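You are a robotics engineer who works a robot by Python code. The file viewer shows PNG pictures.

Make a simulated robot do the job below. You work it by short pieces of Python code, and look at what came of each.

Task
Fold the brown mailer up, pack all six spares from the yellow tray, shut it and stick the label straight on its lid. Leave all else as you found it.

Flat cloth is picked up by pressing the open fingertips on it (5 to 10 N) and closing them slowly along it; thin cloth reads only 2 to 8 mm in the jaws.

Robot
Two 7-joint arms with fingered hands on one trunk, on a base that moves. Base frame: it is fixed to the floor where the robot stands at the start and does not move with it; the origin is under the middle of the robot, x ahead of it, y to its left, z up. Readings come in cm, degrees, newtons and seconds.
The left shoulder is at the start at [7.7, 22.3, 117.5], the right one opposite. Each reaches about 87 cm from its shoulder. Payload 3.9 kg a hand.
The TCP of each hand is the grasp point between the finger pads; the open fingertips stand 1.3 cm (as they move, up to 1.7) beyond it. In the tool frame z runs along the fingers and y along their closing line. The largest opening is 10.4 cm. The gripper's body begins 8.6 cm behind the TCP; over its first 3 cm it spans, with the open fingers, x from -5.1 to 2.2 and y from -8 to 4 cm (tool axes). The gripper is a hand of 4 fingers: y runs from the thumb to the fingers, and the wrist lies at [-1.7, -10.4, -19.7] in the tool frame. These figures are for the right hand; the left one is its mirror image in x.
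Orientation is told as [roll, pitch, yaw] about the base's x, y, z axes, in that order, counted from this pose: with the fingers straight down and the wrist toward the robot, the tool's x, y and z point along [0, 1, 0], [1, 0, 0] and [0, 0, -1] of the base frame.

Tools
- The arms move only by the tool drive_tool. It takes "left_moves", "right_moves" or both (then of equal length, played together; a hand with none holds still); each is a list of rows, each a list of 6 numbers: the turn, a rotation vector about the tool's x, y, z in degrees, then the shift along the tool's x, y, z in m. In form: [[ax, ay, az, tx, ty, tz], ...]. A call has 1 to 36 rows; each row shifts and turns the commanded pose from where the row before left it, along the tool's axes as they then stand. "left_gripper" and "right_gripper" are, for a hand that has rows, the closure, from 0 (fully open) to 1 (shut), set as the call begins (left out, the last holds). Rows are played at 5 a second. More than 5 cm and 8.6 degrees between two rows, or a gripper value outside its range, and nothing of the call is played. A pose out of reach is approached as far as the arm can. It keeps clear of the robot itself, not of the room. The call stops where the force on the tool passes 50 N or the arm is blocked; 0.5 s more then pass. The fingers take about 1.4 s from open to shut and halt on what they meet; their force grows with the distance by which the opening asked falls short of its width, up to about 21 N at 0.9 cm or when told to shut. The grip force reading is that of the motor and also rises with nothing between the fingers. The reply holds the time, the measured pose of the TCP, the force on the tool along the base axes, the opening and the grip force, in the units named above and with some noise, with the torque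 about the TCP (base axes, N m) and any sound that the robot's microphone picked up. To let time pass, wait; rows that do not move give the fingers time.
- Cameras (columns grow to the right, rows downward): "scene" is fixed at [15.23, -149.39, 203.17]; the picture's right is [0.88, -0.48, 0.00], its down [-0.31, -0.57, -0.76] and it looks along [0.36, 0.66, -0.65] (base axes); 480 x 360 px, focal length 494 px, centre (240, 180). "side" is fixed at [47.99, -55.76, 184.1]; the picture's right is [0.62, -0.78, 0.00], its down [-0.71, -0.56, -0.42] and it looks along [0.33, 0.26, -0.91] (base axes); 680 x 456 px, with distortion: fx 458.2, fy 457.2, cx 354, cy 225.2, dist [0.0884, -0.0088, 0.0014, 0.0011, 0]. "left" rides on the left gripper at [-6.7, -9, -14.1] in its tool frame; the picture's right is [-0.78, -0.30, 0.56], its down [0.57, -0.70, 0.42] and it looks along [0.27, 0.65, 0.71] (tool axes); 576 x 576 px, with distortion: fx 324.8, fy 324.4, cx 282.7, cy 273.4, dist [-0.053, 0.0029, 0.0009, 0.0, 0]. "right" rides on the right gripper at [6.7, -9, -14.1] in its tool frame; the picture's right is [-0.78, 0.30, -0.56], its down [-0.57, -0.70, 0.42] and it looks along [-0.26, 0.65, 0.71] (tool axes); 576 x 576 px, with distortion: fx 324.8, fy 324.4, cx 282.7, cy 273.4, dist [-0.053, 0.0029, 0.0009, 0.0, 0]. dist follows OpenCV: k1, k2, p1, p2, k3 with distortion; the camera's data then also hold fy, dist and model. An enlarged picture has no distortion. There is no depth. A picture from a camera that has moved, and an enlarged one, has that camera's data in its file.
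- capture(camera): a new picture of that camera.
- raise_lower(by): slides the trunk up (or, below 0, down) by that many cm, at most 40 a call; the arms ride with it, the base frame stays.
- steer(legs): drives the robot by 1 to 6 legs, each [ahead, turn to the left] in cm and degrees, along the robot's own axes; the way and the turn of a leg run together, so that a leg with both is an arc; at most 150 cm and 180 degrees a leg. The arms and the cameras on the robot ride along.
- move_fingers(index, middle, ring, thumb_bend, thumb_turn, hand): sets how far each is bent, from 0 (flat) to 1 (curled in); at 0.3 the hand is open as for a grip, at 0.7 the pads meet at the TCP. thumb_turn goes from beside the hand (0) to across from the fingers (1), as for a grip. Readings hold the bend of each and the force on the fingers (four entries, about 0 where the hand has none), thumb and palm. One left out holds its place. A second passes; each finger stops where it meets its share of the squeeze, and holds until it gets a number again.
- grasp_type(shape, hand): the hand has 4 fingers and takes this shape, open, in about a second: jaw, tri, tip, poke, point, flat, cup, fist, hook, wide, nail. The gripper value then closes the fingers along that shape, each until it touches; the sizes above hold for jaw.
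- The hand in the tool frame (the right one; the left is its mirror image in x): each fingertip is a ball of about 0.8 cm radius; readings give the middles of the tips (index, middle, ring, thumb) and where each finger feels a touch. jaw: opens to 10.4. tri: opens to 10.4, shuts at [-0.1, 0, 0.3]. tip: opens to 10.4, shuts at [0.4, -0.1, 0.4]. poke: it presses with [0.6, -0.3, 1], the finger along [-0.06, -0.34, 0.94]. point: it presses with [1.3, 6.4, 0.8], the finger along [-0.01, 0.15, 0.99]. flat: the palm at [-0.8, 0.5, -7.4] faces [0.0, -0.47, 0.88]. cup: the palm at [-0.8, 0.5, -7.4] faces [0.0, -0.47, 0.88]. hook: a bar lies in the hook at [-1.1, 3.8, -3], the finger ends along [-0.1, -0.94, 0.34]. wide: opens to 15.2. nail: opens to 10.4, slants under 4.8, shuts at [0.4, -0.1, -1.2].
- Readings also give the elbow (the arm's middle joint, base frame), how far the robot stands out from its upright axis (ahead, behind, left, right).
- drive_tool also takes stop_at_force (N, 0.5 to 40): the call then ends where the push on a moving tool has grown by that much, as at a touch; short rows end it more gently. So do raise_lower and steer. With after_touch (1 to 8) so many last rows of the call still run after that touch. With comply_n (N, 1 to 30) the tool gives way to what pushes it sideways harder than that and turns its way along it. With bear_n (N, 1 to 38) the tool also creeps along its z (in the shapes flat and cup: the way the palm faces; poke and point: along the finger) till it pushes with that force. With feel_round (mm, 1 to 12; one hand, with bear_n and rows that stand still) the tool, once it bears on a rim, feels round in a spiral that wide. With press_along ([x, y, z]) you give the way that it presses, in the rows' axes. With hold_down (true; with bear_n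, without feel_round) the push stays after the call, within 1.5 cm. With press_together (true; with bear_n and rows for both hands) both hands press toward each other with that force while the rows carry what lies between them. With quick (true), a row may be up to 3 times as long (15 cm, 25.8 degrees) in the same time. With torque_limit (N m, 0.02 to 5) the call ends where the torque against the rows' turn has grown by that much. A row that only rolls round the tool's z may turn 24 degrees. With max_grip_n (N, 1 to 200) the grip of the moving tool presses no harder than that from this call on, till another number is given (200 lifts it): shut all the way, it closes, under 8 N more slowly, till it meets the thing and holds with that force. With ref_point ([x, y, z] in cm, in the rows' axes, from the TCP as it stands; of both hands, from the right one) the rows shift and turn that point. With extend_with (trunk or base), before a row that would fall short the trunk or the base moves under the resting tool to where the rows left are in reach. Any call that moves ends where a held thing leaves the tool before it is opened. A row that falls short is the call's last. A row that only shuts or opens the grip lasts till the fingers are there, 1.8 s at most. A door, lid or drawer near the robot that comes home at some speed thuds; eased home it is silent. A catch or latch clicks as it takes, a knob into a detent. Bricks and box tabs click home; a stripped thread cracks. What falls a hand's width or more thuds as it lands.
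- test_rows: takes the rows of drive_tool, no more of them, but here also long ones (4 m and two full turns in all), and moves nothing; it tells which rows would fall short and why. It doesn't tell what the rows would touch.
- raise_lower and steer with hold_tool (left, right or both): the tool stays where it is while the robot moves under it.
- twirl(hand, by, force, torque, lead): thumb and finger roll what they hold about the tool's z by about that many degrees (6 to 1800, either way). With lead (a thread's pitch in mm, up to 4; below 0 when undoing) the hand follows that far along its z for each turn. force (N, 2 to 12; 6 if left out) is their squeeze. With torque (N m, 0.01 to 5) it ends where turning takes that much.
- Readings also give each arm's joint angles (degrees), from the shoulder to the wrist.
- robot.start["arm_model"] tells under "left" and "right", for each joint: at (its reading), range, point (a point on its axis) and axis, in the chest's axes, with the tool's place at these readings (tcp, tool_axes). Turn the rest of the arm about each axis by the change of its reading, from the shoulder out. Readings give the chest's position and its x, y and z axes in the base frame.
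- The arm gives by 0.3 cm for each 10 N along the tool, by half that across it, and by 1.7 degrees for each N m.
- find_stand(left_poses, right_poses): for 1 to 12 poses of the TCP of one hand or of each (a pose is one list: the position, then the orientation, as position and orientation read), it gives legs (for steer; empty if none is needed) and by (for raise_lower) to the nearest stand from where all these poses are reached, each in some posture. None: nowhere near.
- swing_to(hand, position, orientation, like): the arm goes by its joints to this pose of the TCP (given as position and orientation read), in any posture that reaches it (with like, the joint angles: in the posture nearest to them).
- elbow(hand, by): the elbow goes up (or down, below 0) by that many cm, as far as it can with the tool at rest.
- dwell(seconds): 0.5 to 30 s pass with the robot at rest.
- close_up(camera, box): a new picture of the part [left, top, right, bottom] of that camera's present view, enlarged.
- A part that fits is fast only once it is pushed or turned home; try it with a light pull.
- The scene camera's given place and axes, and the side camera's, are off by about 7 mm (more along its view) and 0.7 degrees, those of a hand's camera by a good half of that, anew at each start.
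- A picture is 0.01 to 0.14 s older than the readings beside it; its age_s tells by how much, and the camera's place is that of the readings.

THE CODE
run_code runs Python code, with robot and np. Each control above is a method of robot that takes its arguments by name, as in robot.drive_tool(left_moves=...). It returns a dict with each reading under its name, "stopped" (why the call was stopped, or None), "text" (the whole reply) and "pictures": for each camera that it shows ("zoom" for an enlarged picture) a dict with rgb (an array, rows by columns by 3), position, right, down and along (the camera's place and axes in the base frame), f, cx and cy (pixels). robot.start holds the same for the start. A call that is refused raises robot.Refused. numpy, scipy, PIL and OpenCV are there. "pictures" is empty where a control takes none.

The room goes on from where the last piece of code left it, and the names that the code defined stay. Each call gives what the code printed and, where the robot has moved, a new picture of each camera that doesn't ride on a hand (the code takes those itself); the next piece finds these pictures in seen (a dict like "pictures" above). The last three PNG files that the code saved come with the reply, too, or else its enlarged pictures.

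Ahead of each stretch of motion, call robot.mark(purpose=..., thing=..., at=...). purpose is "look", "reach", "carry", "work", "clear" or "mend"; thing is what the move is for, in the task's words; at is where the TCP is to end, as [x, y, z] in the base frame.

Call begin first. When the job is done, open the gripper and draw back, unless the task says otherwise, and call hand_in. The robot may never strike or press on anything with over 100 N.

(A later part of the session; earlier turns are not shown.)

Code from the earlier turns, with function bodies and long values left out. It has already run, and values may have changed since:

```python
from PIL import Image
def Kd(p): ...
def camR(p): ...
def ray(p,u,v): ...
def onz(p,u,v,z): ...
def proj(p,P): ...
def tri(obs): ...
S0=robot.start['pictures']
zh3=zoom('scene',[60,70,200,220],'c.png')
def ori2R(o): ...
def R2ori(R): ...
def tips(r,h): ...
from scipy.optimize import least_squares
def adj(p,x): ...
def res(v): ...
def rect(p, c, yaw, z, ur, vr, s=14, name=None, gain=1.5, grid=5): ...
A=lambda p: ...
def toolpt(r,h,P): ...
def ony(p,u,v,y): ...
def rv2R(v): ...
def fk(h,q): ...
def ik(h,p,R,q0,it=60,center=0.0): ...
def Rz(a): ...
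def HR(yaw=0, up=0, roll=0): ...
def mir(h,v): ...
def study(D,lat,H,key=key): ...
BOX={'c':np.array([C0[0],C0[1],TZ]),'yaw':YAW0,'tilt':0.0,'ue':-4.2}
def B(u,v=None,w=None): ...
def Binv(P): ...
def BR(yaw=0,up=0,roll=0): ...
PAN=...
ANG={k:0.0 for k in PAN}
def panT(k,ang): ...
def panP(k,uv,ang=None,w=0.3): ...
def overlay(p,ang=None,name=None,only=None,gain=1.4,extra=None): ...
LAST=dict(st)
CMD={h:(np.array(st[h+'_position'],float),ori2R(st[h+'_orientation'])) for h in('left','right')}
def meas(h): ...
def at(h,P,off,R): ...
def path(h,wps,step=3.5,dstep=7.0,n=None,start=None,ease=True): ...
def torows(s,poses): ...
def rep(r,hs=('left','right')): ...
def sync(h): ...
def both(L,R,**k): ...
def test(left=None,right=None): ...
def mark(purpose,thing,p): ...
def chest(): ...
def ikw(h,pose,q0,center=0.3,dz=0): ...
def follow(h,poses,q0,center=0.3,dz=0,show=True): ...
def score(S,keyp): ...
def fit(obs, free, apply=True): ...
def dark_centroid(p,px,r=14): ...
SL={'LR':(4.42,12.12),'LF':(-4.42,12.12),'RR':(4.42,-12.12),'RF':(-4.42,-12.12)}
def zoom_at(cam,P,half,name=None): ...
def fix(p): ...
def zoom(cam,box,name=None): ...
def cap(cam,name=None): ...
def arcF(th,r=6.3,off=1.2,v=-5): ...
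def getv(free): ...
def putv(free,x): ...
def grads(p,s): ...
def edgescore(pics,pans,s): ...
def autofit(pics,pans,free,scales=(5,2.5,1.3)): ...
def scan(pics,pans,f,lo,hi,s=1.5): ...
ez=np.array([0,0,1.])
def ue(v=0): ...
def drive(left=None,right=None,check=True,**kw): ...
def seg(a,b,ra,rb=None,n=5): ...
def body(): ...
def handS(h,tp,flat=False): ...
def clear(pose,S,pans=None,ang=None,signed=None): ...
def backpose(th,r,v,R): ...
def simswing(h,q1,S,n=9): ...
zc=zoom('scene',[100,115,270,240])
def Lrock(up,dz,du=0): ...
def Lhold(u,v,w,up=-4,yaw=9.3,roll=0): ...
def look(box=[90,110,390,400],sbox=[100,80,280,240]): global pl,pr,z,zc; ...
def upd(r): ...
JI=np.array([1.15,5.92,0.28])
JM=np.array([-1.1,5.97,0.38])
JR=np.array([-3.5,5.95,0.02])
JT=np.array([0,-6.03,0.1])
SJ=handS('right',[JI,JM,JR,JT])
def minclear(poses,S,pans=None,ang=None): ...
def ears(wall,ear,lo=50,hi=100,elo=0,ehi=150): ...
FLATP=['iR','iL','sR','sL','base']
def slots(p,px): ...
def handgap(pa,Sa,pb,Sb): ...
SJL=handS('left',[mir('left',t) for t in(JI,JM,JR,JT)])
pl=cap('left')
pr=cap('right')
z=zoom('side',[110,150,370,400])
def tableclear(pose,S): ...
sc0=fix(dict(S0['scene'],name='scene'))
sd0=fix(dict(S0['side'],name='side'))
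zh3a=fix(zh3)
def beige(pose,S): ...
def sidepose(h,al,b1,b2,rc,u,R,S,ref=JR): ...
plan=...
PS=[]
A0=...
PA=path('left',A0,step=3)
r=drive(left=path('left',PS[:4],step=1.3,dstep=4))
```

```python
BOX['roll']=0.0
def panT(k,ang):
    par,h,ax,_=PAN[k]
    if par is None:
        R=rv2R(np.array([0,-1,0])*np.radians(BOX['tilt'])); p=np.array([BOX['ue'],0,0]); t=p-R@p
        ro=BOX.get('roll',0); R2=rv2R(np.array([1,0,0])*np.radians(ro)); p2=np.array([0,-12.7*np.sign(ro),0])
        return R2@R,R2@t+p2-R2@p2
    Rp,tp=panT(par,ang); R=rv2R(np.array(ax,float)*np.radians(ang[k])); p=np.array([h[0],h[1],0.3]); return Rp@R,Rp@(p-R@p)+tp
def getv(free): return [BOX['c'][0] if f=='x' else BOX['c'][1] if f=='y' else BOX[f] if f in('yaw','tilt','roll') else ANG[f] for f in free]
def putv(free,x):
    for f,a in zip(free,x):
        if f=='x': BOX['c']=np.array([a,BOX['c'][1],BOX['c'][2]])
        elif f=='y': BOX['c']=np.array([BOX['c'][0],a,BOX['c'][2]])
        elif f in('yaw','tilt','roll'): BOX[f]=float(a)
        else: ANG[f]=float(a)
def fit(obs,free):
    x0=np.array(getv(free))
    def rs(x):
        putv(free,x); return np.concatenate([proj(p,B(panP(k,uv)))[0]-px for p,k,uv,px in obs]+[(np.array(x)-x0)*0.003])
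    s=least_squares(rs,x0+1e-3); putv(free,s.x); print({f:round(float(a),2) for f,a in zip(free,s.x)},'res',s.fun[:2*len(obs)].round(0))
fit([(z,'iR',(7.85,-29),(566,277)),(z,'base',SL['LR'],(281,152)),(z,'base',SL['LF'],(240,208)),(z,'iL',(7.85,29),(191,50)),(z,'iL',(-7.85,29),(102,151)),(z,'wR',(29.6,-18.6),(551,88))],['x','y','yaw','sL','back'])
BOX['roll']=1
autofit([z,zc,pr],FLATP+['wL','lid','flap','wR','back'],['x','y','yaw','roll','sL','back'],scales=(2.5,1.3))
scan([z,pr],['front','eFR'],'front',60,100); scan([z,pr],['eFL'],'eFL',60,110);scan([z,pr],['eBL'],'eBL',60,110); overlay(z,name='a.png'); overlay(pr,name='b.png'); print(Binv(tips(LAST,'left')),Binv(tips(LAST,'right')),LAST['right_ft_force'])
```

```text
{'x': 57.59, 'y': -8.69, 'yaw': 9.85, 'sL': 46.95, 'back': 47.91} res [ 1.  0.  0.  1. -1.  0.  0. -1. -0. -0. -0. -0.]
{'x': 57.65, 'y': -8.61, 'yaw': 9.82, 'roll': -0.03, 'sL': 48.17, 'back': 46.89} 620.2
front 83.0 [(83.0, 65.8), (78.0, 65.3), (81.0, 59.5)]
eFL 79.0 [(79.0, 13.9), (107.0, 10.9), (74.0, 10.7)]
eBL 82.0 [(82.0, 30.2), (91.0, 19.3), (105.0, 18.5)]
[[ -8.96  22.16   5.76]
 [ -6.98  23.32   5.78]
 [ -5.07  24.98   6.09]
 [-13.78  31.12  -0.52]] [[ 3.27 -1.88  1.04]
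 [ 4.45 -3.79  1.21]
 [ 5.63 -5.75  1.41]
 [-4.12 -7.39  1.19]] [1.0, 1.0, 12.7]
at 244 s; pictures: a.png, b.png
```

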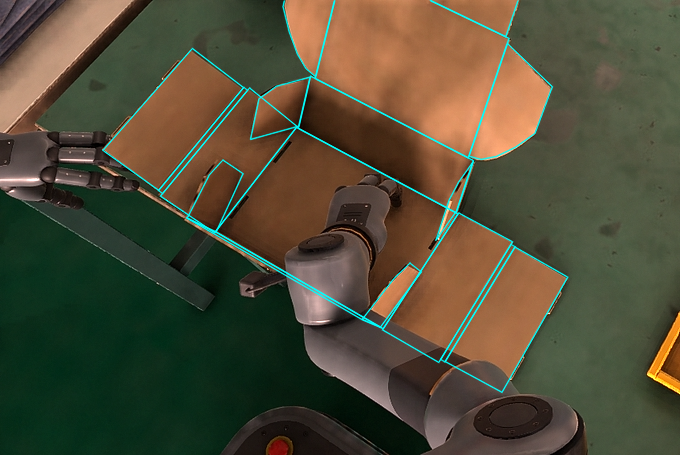

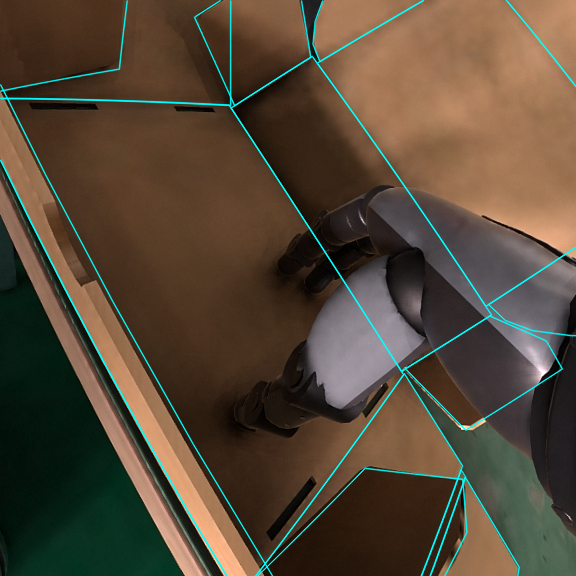

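```python
BOX['roll']=0
plan=[(52,0,0,4.7,-3.8,BR(-66,37)),(62,0,0,4.7,-2.2,BR(-74,36)),(74,0,0,4.8,-0.6,BR(-80,33)),(86,0,0,4.9,0.6,BR(-82,30)),(90,8,8,5,1,BR(-82,28)),(90,20,20,5.1,1,BR(-82,26))]
PS=[]
for a in plan:
    pose,c=sidepose('left',*a,SJL,ref=JR); PS.append(pose); print(a[:5],c,'mid',Binv(pose[0]+pose[1]@mir('left',JM)),'table',tableclear(pose,SJL),'beige',beige(pose,SJL))
R1=(CMD['right'][0]-ez*0.25,CMD['right'][1])
r=drive(left=path('left',PS[:4],step=1.3,dstep=4),right=[R1]); print(r.get('left_touch'))
def fitbase(extra=[]):
    autofit([z,zc,pr],['iR','sR','base','wL','lid','flap','wR','back'],['x','y','yaw','back']+extra,scales=(5,2.5,1.3))
look([80,150,350,400],[90,80,260,240]); fitbase(); scan([z,zc,pl,pr],['sL','iL'],'sL',65,100); overlay(z,name='a.png'); overlay(pr,name='b.png');
```

```text
(52, 0, 0, 4.7, -3.8) (30, 2.45) mid [-5.9  21.75  8.9 ] table (2.5, 60) beige 5.6
(62, 0, 0, 4.7, -2.2) (30, 2.1) mid [-4.44 20.05 10.71] table (3.0, 60) beige 7.9
(74, 0, 0, 4.8, -0.6) (30, 1.8) mid [-2.93 17.64 12.35] table (5.2, 60) beige 11.5
(86, 0, 0, 4.9, 0.6) (30, 1.7) mid [-1.75 14.96 13.34] table (6.7, 60) beige 14.8
(90, 8, 8, 5, 1) (30, 1.75) mid [-1.35 12.55 13.92] table (7.7, 60) beige 17.5
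(90, 20, 20, 5.1, 1) (30, 1.7) mid [-1.35 10.13 13.65] table (7.8, 60) beige 19.6
t 246.7 stopped None []
  left pos [50.5  10.58 92.72] box [-3.77 20.13 10.72] ori [-0.1, -29.7, -72.2] err [-0.18 -0.01  0.04] 0.3 F [-0.3, 0.5, 0.0] open 10.29 ff [0.9, 0.0, 0.0, 0.0, 0.0, 0.0] q [8.0, 75.0, -55.0, 89.0, -17.0, 53.0, 50.0]
  right pos [ 58.39 -13.66  83.47] box [-0.13 -5.1   1.47] ori [-0.2, -0.3, 39.6] err [0.26 0.34 0.6 ] 0.3 F [1.2, 0.6, 15.3] open 7.7 ff [1.1, 4.4, 0.1, 0.1, 11.0, 0.0] q [56.0, 41.0, -109.0, 100.0, -1.0, -41.0, 96.0]
[[-1.65, 6.49, 0.72], None, None, None]
{'x': 57.61, 'y': -8.6, 'yaw': 9.75, 'back': 46.85} 531.7
sL 86.0 [(86.0, 115.8), (70.0, 51.6), (67.0, 50.0)]
at 247 s; pictures: scene, side, a.png, b.png
```

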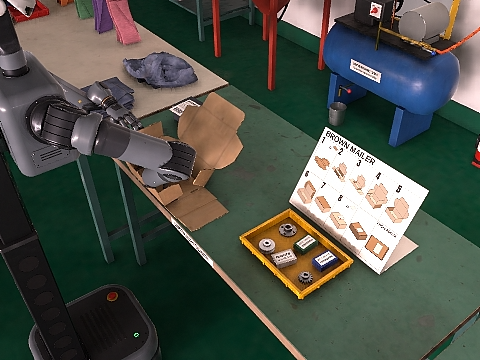

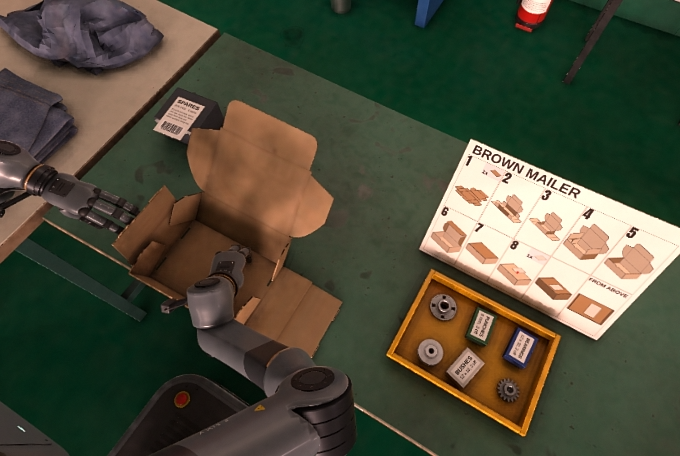

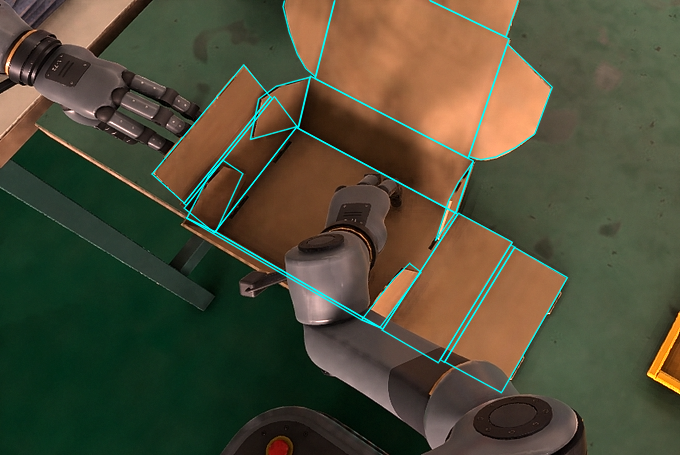

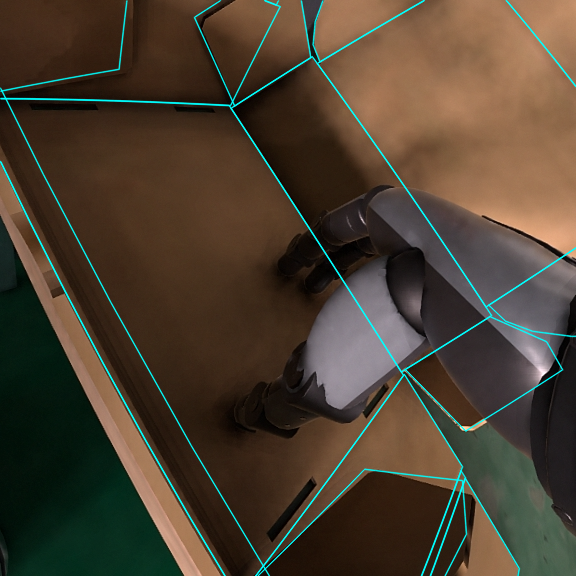

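```python
za=zoom_at('side',B(-4,12,6),45); zb2=zoom_at('side',B(-5,-12,4),45)
scan([za,zb2],['front'],'front',60,95); scan([za,zb2],['eFR'],'front',60,95); scan([za],['eFL'],'eFL',70,110); scan([za],['eBL'],'eBL',70,110)
overlay(za,name='a.png'); Image.fromarray(np.clip(za['rgb']*1.8,0,255).astype(np.uint8)).save('b.png'); overlay(zb2,name='c.png');
```

```text
front 76.0 [(76.0, 11.6), (78.0, 10.2), (87.0, 6.3)]
front 76.0 [(76.0, 11.1), (79.0, 10.9), (74.0, 10.8)]
eFL 87.0 [(87.0, 14.8), (80.0, 10.6), (83.0, 10.0)]
eBL 110.0 [(85.0, 1.9), (88.0, 1.0), (106.0, 0.9)]
at 247 s; pictures: a.png, b.png, c.png
```

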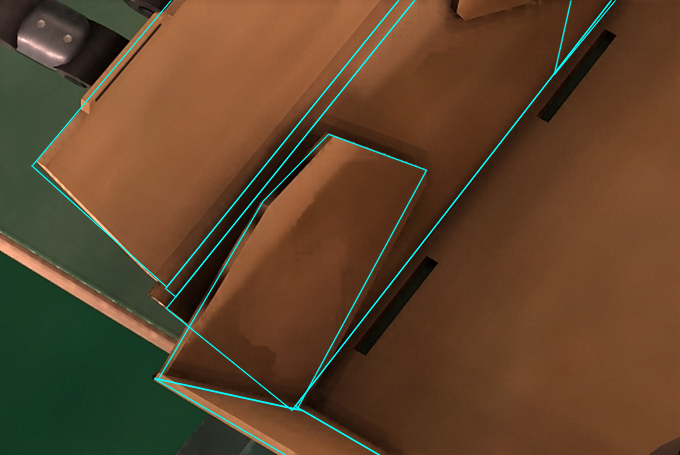

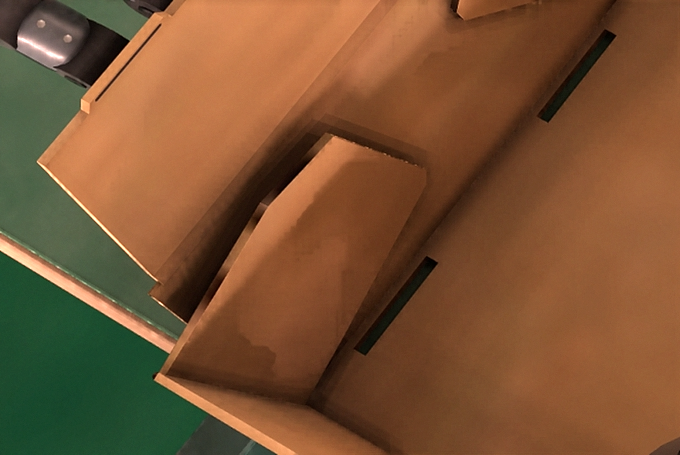

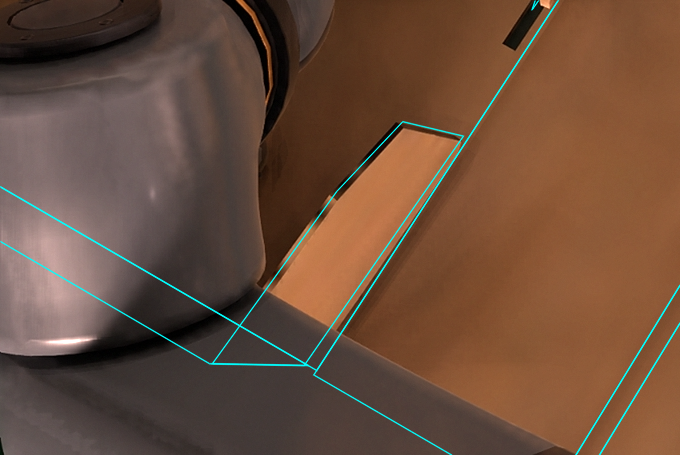

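```python
ANG.update(front=76,eFL=90,eBL=90)
plan=[(90,5,5,5,0.9,BR(-82,28)),(90,15,15,5.1,1.3,BR(-82,27)),(90,24,24,5.2,1.6,BR(-82,25)),(90,31,31,5.2,1.8,BR(-82,23))]
PS=[sidepose('left',*a,SJL,ref=JR)[0] for a in plan]
r=drive(left=path('left',PS,step=1.0,dstep=4),stop_at_force=7); print(r.get('left_touch'),r['right_finger forces'],Binv(tips(r,'left')))
look([80,150,350,400],[90,80,260,240]); fitbase(); ANG.update(sL=90,pL=30,iL=30)
za=zoom_at('side',B(0,10,7),55); zl=cap('left')
autofit([z,za,zl,pr],['sL','iL'],['sL','iL']); scan([z,za],['front','eFR'],'front',60,95)
overlay(za,name='a.png'); Image.fromarray(np.clip(za['rgb']*1.8,0,255).astype(np.uint8)).save('b.png'); overlay(zl,name='c.png');
```

```text
t 250.1 stopped None []
  left pos [52.95  4.31 92.5 ] box [-2.41 13.51 10.5 ] ori [-0.2, -23.1, -72.4] err [ 0.03 -0.03  0.05] 0.3 F [-1.4, 1.8, 2.8] open 10.11 ff [0.0, 3.0, 0.0, 0.1, 0.1, 0.0] q [17.0, 73.0, -61.0, 96.0, -27.0, 40.0, 62.0]
[None, [0.75, 6.2, 1.29], None, None] [0.5, 3.8, 0.1, 0.1, 11.3, 0.1] [[-2.84  7.93 12.65]
 [-0.55  8.15 12.44]
 [ 1.92  8.53 12.91]
 [-3.16 18.93  8.09]]
{'x': 57.69, 'y': -8.58, 'yaw': 9.5, 'back': 47.55} 524.3
{'sL': 97.98, 'iL': 14.46} 160.0
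front 73.0 [(73.0, 57.6), (85.0, 40.3), (81.0, 37.9)]
at 250 s; pictures: scene, side, a.png, b.png, c.png
```

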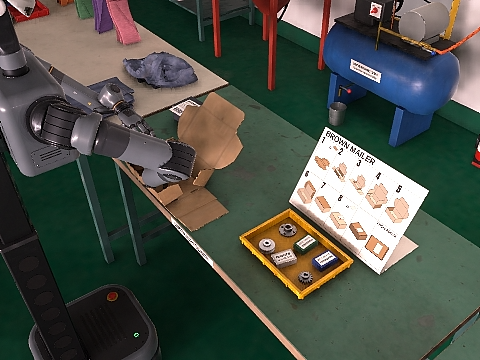

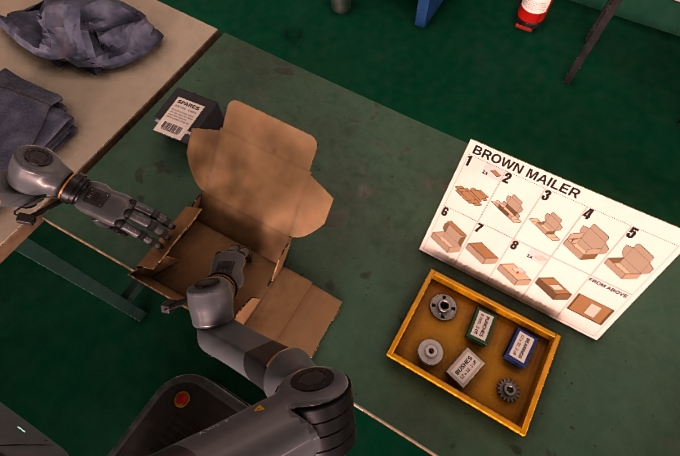

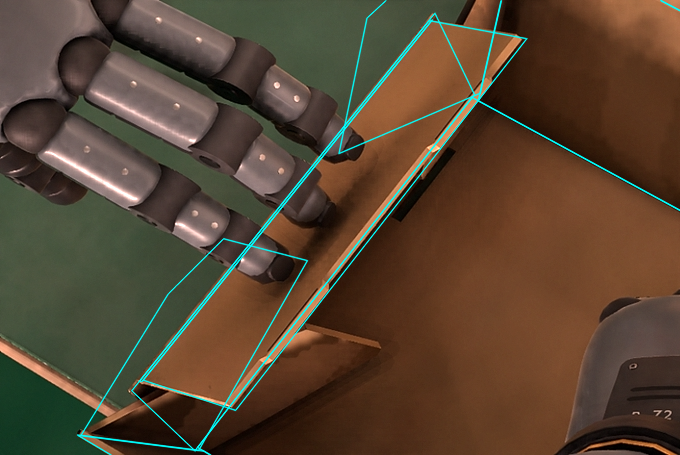

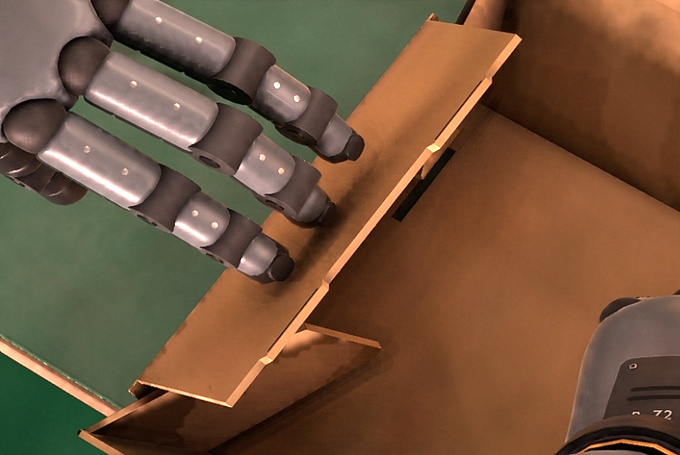

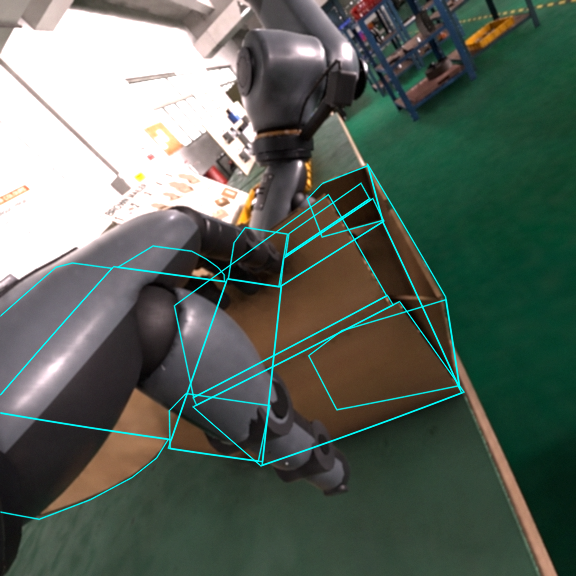

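```python
def wingpose(th,v=-12.6,r=17.5,tilt=0,h='right'):
    t=np.radians(th); s=1 if h=='right' else -1
    y=np.array([np.sin(t),0,-np.cos(t)]); zt=np.array([0,s*1.,0]); up=np.array([np.cos(t),0,np.sin(t)])
    zt=zt*np.cos(np.radians(tilt))-up*np.sin(np.radians(tilt)); R=Rz(BOX['yaw'])@np.c_[np.cross(y,zt),y,zt]
    return (B(np.array([8.35,v,0.3])+r*up+0.15*y),R)
ANG.update(sL=90,pL=20,iL=20,eFL=100,eBL=100,front=73)
q=np.array(LAST['right_joint angles'])
for tilt in(0,20,35):
    print('tilt',tilt); W=[(B(0,-6,13),BR(25,0)),(B(4,-20,15),BR(50,20,0)),wingpose(47.5,-24,tilt=tilt),wingpose(47.5,tilt=tilt),wingpose(70,tilt=tilt),wingpose(88,tilt=tilt)]
    follow('right',W,q,center=0.15); print([R2ori(w[1]).round(0).tolist() for w in W[2:]]); print(minclear(W[2:4],SJ,['wR','lid','back','eBR']))
    test(right=path('right',W,step=8,dstep=15))
```

```text
tilt 0
[  68.   52. -107.  121.   12.  -52.   93.] err 0.0 margin 23
[ 25.  74. -64. 105. -33.   9.  90.] err 0.0 margin 39
[  61.   40. -127.   43.   51.   56.  165.] err 0.0 margin 7
[  67.   37. -124.   60.   61.   41.  154.] err 0.0 margin 18
[  58.   52. -106.   84.   69.   37.  111.] err 0.0 margin 41
[  49.   57. -100.   92.   69.   45.   87.] err 0.0 margin 47
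[[90.0, 42.0, 9.0], [90.0, 42.0, 9.0], [90.0, 20.0, 9.0], [90.0, 2.0, 9.0]]
[('wR', 6.66, 30, 5.7), ('wR', 1.42, 1, 5.7)]
every row is in reach
right fingertips at the last pose, as now bent (base frame): [[73.3, -18.1, 100.6], [73.4, -18.3, 98.4], [73.3, -18.5, 96.1], [64.1, -19.9, 99.8]]
tilt 20
[  68.   52. -107.  121.   12.  -52.   93.] err 0.0 margin 23
[ 25.  74. -64. 105. -33.   9.  90.] err 0.0 margin 39
[  65.   34. -138.   29.   41.   62.  172.] err 0.0 margin 0
[  73.   33. -133.   50.   40.   44.  169.] err 0.0 margin 3
[  59.   57. -100.   88.   43.   18.  123.] err 0.0 margin 47
[ 29.  61. -68. 102.  41.  11.  92.] err 0.0 margin 42
[[70.0, 42.0, 9.0], [70.0, 42.0, 9.0], [70.0, 20.0, 9.0], [70.0, 2.0, 9.0]]
[('wR', 6.41, 30, 5.8), ('wR', 0.67, 1, 5.8)]
every row is in reach
right fingertips at the last pose, as now bent (base frame): [[73.3, -17.8, 100.3], [73.5, -18.7, 98.3], [73.6, -19.7, 96.2], [64.2, -19.9, 99.7]]
tilt 35
[  68.   52. -107.  121.   12.  -52.   93.] err 0.0 margin 23
[ 25.  74. -64. 105. -33.   9.  90.] err 0.0 margin 39
[  70.   32. -147.   27.   35.   63.  172.] err 0.5 margin 0
[  79.   27. -147.   44.   39.   49.  172.] err 0.3 margin 0
[  74.   57. -114.   90.   37.   12.  130.] err 0.0 margin 33
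[ 31.  63. -68. 105.  19.  -3. 108.] err 0.0 margin 39
[[55.0, 42.0, 9.0], [55.0, 42.0, 9.0], [55.0, 20.0, 9.0], [55.0, 2.0, 9.0]]
[('wR', 6.27, 30, 6.1), ('wR', 0.56, 6, 6.1)]
every row is in reach
right fingertips at the last pose, as now bent (base frame): [[73.2, -17.6, 100.1], [73.5, -19.0, 98.4], [73.7, -20.5, 96.6], [64.2, -19.9, 99.7]]
at 250 s; pictures: scene, side
```

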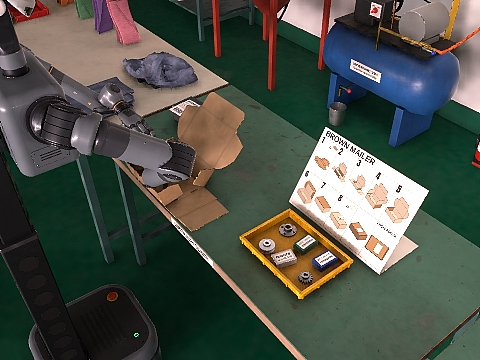

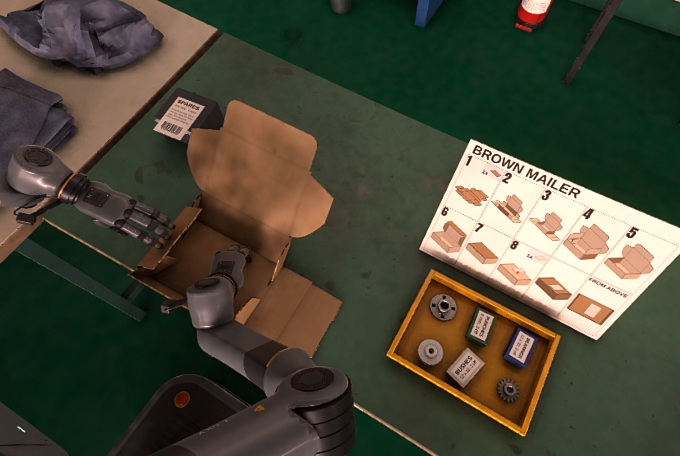

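```python
LB=[at('left',(-2.6,12,13.6),JI,BR(-80,25)),at('left',(-2.4,17,13.2),JI,BR(-72,25)),at('left',(-2.2,22.5,11.8),JI,BR(-52,25)),at('left',(-2.2,25,11),JI,BR(-30,25))]
mark('clear','brown mailer side wall',LB[-1])
PL=path('left',LB,step=2.0,dstep=6); print([beige(p,SJL) for p in PL])
r=drive(left=PL); print(r.get('left_touch'))
look([80,150,350,400],[90,80,260,240]); fitbase(); za=zoom_at('side',B(0,14,7),55)
ANG.update(sL=58,pL=10,iL=10); scan([z,za,pl,pr],['sL'],'sL',35,85); scan([z,za,pl,pr],['iL'],'iL',-15,45); autofit([z,za,pl,pr],['sL','iL'],['sL','iL'],scales=(2.5,1.3))
scan([z,za],['front','eFR'],'front',60,95); scan([za,pr],['eFL'],'eFL',70,130); scan([za,pr],['eBL'],'eBL',70,130)
overlay(za,name='a.png'); overlay(pl,name='b.png');
```

```text
[20.6, 19.5, 18.3, 17.2, 16.3, 15.5, 14.6, 14.0, 13.8, 13.7, 13.6, 13.8, 13.9]
t 253.1 stopped None []
  left pos [46.55 18.71 90.72] box [-6.49 28.75  8.72] ori [-0.2, -24.4, -20.5] err [-0.11 -0.01 -0.03] 0.6 F [-0.1, 0.6, 0.0] open 10.11 ff [0.0, 0.0, 0.0, 0.0, 0.0, 0.0] q [-41.0, 62.0, -15.0, 114.0, 9.0, 10.0, 29.0]
None
{'x': 57.68, 'y': -8.53, 'yaw': 9.57, 'back': 47.28} 519.1
sL 46.0 [(46.0, 61.6), (49.0, 52.7), (39.0, 31.9)]
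iL 5.0 [(5.0, 83.7), (-9.0, 49.1)]
{'sL': 45.82, 'iL': 5.65} 142.5
front 72.0 [(72.0, 52.4), (86.0, 31.8), (81.0, 29.2)]
eFL 81.0 [(81.0, 15.5), (115.0, 7.3), (108.0, 7.0)]
eBL 83.0 [(83.0, 30.9), (125.0, 17.0), (114.0, 15.2)]
at 253 s; pictures: scene, side, a.png, b.png
```

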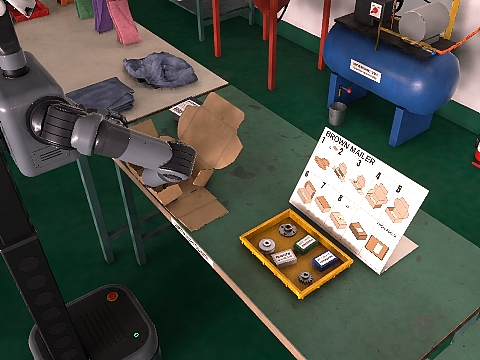

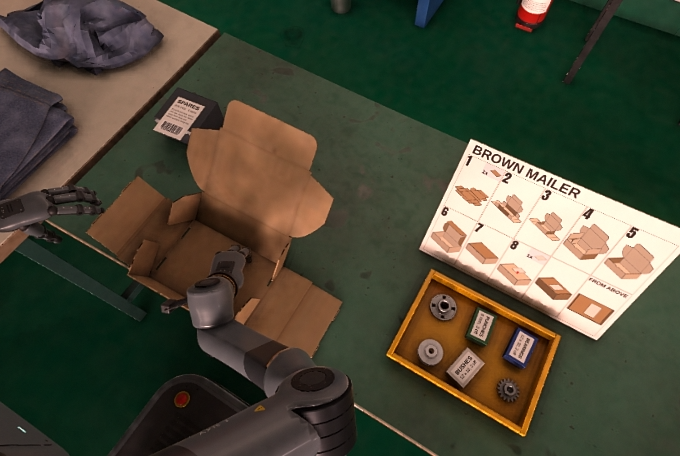

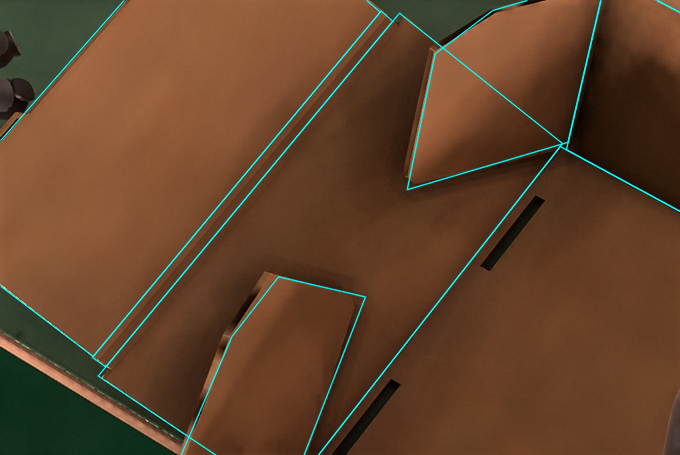

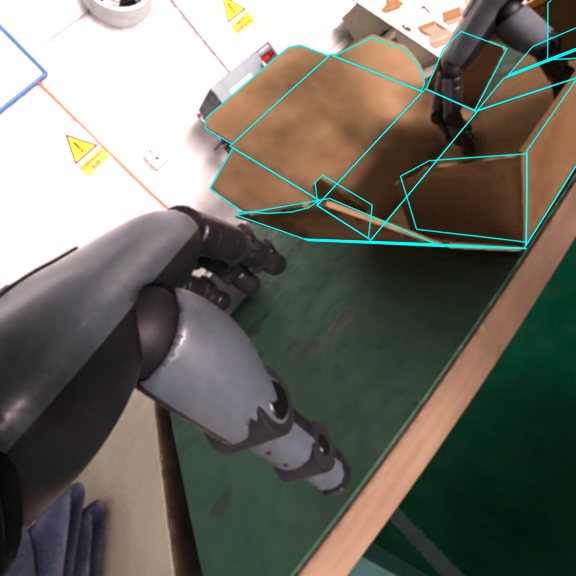

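```python
import inspect
look()
```

```text
at 253 s; pictures: 473_zoom.png, 474_zoom.png
```

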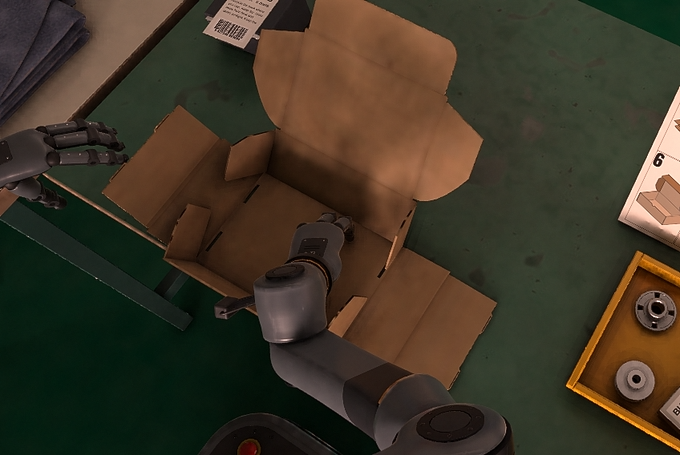

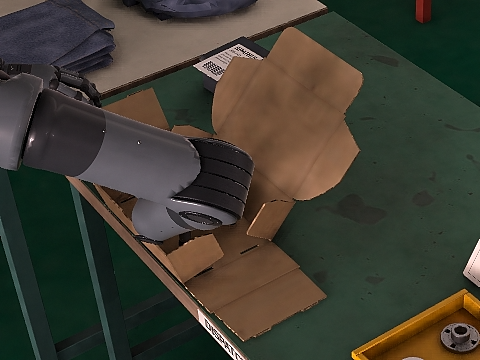

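```python
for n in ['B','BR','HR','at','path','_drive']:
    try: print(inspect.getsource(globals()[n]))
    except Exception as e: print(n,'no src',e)
from PIL import Image
overlay(z,name='ov.png')
Image.fromarray(pl['rgb']).save('pl.png'); Image.fromarray(pr['rgb']).save('pr.png')
print({k:v for k,v in LAST.items() if k!='text'})
```

```text
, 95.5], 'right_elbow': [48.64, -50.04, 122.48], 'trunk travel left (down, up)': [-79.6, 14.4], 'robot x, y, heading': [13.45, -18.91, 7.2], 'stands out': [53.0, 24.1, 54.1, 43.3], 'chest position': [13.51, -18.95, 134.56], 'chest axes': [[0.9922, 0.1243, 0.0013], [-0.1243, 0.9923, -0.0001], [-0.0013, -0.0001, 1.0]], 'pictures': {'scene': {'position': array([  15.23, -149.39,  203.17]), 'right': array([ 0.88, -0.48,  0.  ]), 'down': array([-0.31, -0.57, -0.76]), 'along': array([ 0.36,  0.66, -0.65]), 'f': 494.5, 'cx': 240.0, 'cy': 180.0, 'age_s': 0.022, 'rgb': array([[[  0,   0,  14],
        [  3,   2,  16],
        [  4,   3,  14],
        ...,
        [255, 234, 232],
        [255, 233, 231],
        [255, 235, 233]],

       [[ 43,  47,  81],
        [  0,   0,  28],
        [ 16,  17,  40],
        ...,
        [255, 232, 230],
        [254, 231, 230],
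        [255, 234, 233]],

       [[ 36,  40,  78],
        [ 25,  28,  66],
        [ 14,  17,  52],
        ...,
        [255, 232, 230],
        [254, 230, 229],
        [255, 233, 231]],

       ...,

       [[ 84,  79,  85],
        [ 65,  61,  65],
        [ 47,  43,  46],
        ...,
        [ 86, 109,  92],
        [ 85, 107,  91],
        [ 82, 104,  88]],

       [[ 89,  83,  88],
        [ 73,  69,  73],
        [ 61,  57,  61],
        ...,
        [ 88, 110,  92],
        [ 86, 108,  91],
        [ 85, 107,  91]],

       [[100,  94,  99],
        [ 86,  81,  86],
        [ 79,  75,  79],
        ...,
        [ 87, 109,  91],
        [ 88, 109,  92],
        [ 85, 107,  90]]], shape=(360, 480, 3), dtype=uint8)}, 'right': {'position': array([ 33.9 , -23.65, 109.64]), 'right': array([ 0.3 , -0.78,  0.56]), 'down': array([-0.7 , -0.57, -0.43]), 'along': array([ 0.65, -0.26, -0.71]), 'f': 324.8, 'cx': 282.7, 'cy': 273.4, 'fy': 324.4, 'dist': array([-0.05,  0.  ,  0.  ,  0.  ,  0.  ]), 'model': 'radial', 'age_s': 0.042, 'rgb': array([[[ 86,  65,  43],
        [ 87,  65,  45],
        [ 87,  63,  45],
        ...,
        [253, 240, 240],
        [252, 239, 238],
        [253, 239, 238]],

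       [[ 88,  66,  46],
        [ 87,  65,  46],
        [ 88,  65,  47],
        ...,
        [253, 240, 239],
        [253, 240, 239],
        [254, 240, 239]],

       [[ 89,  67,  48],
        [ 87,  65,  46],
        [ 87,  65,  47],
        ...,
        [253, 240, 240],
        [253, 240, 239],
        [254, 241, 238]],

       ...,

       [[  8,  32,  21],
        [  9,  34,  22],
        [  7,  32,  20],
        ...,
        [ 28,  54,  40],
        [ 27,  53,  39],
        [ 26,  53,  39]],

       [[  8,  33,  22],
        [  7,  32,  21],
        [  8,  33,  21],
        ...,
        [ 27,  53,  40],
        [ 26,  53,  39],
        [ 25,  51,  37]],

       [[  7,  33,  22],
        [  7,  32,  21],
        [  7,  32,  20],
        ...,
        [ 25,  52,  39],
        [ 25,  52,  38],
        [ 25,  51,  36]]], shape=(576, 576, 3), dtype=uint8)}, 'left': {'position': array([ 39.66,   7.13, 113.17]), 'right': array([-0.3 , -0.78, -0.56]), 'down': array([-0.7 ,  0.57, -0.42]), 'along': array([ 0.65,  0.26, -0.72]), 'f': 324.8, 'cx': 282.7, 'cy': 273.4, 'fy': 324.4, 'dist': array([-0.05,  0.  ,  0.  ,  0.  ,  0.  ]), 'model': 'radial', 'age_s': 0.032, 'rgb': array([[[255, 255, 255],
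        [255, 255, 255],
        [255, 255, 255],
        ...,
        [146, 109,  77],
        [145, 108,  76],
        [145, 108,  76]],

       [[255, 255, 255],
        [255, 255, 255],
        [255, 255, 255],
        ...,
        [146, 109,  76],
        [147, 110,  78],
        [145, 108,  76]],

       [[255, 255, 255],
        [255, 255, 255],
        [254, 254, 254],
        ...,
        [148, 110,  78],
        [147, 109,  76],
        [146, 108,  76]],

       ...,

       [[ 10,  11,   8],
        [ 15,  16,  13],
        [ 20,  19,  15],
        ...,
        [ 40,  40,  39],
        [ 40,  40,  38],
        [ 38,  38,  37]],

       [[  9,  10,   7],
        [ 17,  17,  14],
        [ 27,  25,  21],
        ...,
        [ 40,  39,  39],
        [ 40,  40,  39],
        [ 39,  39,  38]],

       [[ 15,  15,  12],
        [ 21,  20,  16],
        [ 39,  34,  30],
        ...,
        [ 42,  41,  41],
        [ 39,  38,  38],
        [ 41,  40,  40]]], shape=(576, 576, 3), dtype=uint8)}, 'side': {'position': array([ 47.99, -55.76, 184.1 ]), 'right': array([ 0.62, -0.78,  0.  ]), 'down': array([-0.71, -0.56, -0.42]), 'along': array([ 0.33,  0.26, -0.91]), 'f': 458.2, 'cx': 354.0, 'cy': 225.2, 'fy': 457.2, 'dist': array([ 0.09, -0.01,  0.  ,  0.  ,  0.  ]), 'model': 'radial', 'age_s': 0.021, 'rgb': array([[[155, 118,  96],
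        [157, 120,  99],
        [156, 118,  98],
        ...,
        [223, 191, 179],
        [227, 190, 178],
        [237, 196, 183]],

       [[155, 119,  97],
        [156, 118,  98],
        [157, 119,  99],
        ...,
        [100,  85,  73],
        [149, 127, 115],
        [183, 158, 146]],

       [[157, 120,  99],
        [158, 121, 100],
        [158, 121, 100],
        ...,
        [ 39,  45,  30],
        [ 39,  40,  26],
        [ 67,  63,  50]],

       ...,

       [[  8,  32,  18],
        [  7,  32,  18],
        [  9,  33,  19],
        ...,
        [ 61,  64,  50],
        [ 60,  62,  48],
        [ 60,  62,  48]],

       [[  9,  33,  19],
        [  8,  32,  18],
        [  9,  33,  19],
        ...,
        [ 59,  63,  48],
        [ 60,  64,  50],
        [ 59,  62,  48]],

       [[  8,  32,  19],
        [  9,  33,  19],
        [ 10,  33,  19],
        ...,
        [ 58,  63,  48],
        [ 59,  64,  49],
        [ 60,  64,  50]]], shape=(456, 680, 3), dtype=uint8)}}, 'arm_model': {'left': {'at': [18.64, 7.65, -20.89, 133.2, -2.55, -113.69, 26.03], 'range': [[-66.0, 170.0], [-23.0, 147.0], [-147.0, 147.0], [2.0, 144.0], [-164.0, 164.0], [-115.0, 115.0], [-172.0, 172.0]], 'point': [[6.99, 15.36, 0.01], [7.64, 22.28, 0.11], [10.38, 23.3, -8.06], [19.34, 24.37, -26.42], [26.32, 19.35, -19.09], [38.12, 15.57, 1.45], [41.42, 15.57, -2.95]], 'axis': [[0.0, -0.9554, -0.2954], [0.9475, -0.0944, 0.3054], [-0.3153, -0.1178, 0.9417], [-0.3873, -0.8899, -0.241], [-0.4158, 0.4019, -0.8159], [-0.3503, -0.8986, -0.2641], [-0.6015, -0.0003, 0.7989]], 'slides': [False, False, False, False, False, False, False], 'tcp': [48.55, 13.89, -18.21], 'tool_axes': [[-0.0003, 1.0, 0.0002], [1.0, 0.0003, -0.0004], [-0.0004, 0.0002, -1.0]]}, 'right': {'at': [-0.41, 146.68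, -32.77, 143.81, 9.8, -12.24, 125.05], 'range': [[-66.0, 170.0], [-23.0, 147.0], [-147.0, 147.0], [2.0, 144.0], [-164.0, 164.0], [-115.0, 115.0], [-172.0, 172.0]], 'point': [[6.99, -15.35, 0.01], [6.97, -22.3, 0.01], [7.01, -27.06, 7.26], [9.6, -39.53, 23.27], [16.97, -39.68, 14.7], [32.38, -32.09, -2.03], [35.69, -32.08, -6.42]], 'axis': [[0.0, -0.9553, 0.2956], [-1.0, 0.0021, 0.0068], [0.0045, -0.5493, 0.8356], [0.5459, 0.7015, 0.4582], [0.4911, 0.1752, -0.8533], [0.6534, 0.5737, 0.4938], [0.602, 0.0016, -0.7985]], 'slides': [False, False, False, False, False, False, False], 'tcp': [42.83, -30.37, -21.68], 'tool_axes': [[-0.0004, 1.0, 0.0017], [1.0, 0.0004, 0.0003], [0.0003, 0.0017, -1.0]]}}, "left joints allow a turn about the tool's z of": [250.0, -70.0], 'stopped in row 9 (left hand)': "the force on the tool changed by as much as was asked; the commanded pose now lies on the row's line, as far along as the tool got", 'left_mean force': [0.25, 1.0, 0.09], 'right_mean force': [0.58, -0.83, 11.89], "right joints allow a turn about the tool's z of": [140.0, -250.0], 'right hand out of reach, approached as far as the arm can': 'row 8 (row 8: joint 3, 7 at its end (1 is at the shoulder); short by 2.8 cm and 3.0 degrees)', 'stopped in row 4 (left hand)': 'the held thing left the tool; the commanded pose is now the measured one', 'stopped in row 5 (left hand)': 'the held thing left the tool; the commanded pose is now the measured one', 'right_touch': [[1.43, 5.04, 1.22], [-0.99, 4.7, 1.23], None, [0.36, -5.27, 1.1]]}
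at 253 s; pictures: ov.png, pl.png, pr.png
```

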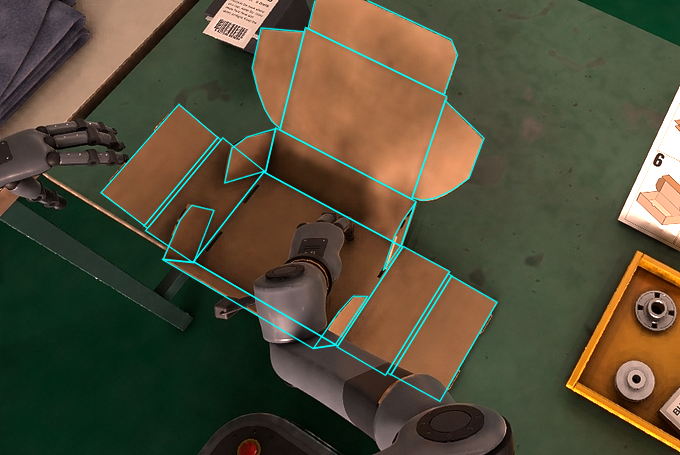

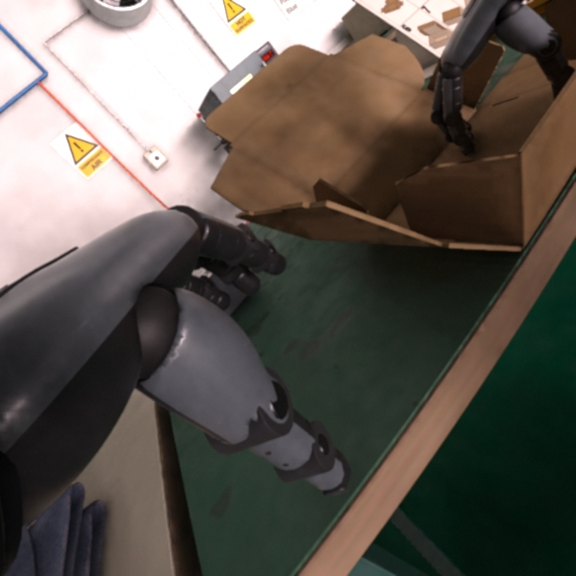

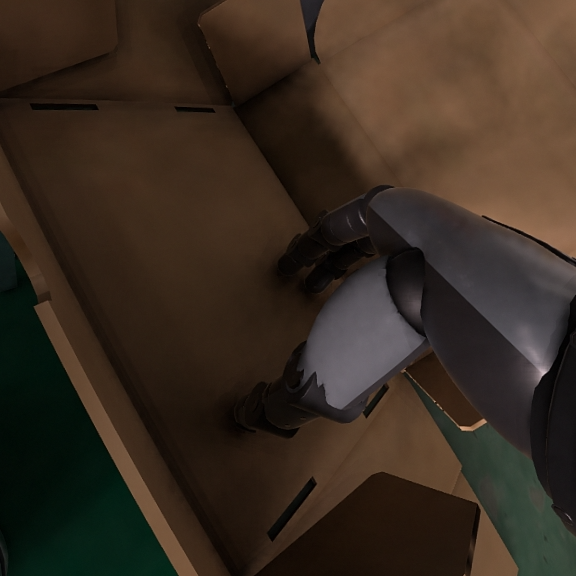

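```python
np.set_printoptions(precision=2,suppress=True,linewidth=170)
print(LAST['right_fingertips'],LAST['right_bend'],LAST['left_bend'],LAST['left_fingertips'])
fitbase()
th=ANG['back']
wps=[(B(0,-5.5,8),BR(25,0)),(B(0.5,-8,13.5),BR(28,3)),(B(4,-20,15.5),BR(50,20,0)),wingpose(th,-23),wingpose(th,-12.6)]
P=path('right',wps,step=3.8,dstep=7.5)
print(len(P))
for p,c in zip(P,minclear(P,SJ)): print(Binv(p[0]),R2ori(p[1]).round(0),c,tableclear(p,SJ),handgap(p,SJ,CMD['left'],SJL)[0])
test(right=P)
follow('right',P[::3]+[P[-1],wingpose(70),wingpose(88)],np.array(LAST['right_joint angles']));
```

```text
[[1.1, 4.63, 0.39], [-1.11, 4.65, 0.3], [-3.4, 4.7, 0.11], [0.03, -4.74, 0.32]] [0.4, 0.4, 0.4, 0.41, 0.99] [0.32, 0.3, 0.3, 0.29, 0.98] [[-1.28, 5.83, 0.23], [1.16, 5.93, 0.39], [3.61, 6.03, -0.06], [0.01, -6.11, 0.12]]
{'x': 57.67, 'y': -8.52, 'yaw': 9.55, 'back': 47.27} 573.4
28
[-0.38 -5.46  2.95] [ 0. -0. 38.] ('base', 1.46, 40, 1.8) (1.8, 40) 26.0
[-0.13 -5.48  6.59] [ 0. -0. 36.] ('front', 3.73, 60, 5.4) (5.4, 40) 25.9
[ 0.17 -5.99 10.35] [ 0. -1. 36.] ('eFR', 3.63, 60, 9.2) (9.2, 40) 26.5
[ 0.48 -7.89 13.44] [ 0. -3. 37.] ('eFR', 3.73, 60, 12.2) (12.2, 60) 28.4
[  1.05 -10.82  14.34] [ 1. -7. 43.] ('eFR', 3.75, 60, 12.6) (12.6, 60) 31.0
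[  1.91 -14.92  14.99] [  1. -12.  49.] ('eBR', 5.05, 40, 12.8) (12.8, 60) 34.8
[  2.96 -18.54  15.38] [  1. -16.  54.] ('eBR', 5.67, 30, 12.8) (12.8, 60) 38.2
[  4.13 -20.03  15.5 ] [  1. -20.  59.] ('eBR', 6.2, 30, 12.5) (12.5, 60) 39.7
[  5.35 -20.27  15.47] [  8. -19.  53.] ('eBR', 6.54, 30, 12.5) (12.5, 60) 40.6
[  6.62 -20.51  15.39] [ 14. -18.  48.] ('wR', 6.59, 50, 12.6) (12.6, 60) 41.6
[  7.92 -20.76  15.28] [ 21. -16.  43.] ('wR', 5.25, 50, 12.7) (12.7, 60) 42.6
[  9.23 -21.01  15.13] [ 27. -14.  38.] ('wR', 4.06, 50, 12.8) (12.8, 60) 43.7
[ 10.54 -21.25  14.96] [ 33. -11.  34.] ('wR', 3.15, 50, 12.9) (12.9, 60) 44.9
[ 11.84 -21.49  14.77] [39. -7. 30.] ('wR', 2.43, 40, 12.5) (12.5, 50) 46.0
[ 13.1  -21.72  14.56] [44. -4. 26.] ('wR', 1.59, 40, 11.7) (11.7, 50) 47.1
[ 14.31 -21.94  14.34] [49.  0. 23.] ('wR', 1.18, 30, 10.8) (10.8, 50) 47.8
[ 15.45 -22.14  14.12] [54.  5. 20.] ('wR', 0.68, 30, 10.0) (10.0, 50) 47.9
[ 16.52 -22.33  13.91] [59.  9. 17.] ('wR', 1.21, 30, 9.2) (9.2, 50) 48.1
[ 17.48 -22.5   13.71] [63. 14. 15.] ('wR', 2.17, 30, 8.4) (8.4, 50) 48.3
[ 18.33 -22.65  13.52] [68. 19. 13.] ('wR', 3.17, 30, 7.7) (7.7, 50) 48.6
[ 19.06 -22.78  13.36] [72. 24. 12.] ('wR', 4.09, 30, 7.1) (7.1, 50) 48.8
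[ 19.63 -22.88  13.22] [77. 29. 10.] ('wR', 4.86, 30, 6.5) (6.5, 50) 49.1
[ 20.05 -22.95  13.12] [81. 34. 10.] ('wR', 5.46, 30, 6.1) (6.1, 50) 49.4
[ 20.28 -22.99  13.07] [86. 39.  9.] ('wR', 5.86, 30, 5.8) (5.8, 50) 49.6
[ 20.34 -22.81  13.05] [90. 43. 10.] ('wR', 5.9, 30, 5.6) (5.6, 50) 49.6
[ 20.38 -19.86  13.05] [90. 43. 10.] ('wR', 4.79, 30, 5.6) (5.6, 50) 46.9
[ 20.38 -15.13  13.05] [90. 43. 10.] ('wR', 3.16, 53, 5.6) (5.6, 50) 42.6
[ 20.33 -12.6   13.05] [90. 43. 10.] ('wR', 1.42, 1, 5.6) (5.6, 50) 40.3
every row is in reach
right fingertips at the last pose, as now bent (base frame): [[83.9, -16.4, 92.6], [82.5, -16.7, 90.9], [81.0, -17.2, 89.2], [76.5, -17.7, 98.1]]
[  57.   43. -109.  104.   -0.  -43.   96.] err 0.0 margin 38
[  67.   57. -108.  122.    6.  -47.   93.] err 0.0 margin 22
[ 41.  78. -83. 112. -31.  -4.  98.] err 0.0 margin 32
[ 32.  72. -69.  99. -25.  14. 101.] err 0.0 margin 45
[ 40.  66. -76.  85. -15.  23. 114.] err 0.0 margin 58
[ 46.  59. -82.  70.  -5.  32. 129.] err 0.0 margin 43
[ 49.  51. -88.  54.   4.  42. 144.] err 0.0 margin 28
[  60.   43. -116.   47.   38.   50.  151.] err 0.0 margin 21
[  62.   40. -127.   46.   53.   54.  164.] err 0.0 margin 8
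[  68.   37. -125.   60.   61.   41.  154.] err 0.0 margin 18
[  68.   37. -125.   60.   61.   41.  154.] err 0.0 margin 18
[  58.   52. -106.   84.   69.   37.  111.] err 0.0 margin 41
[  50.   56. -100.   92.   69.   46.   87.] err 0.0 margin 47
at 253 s; pictures: scene, side
```

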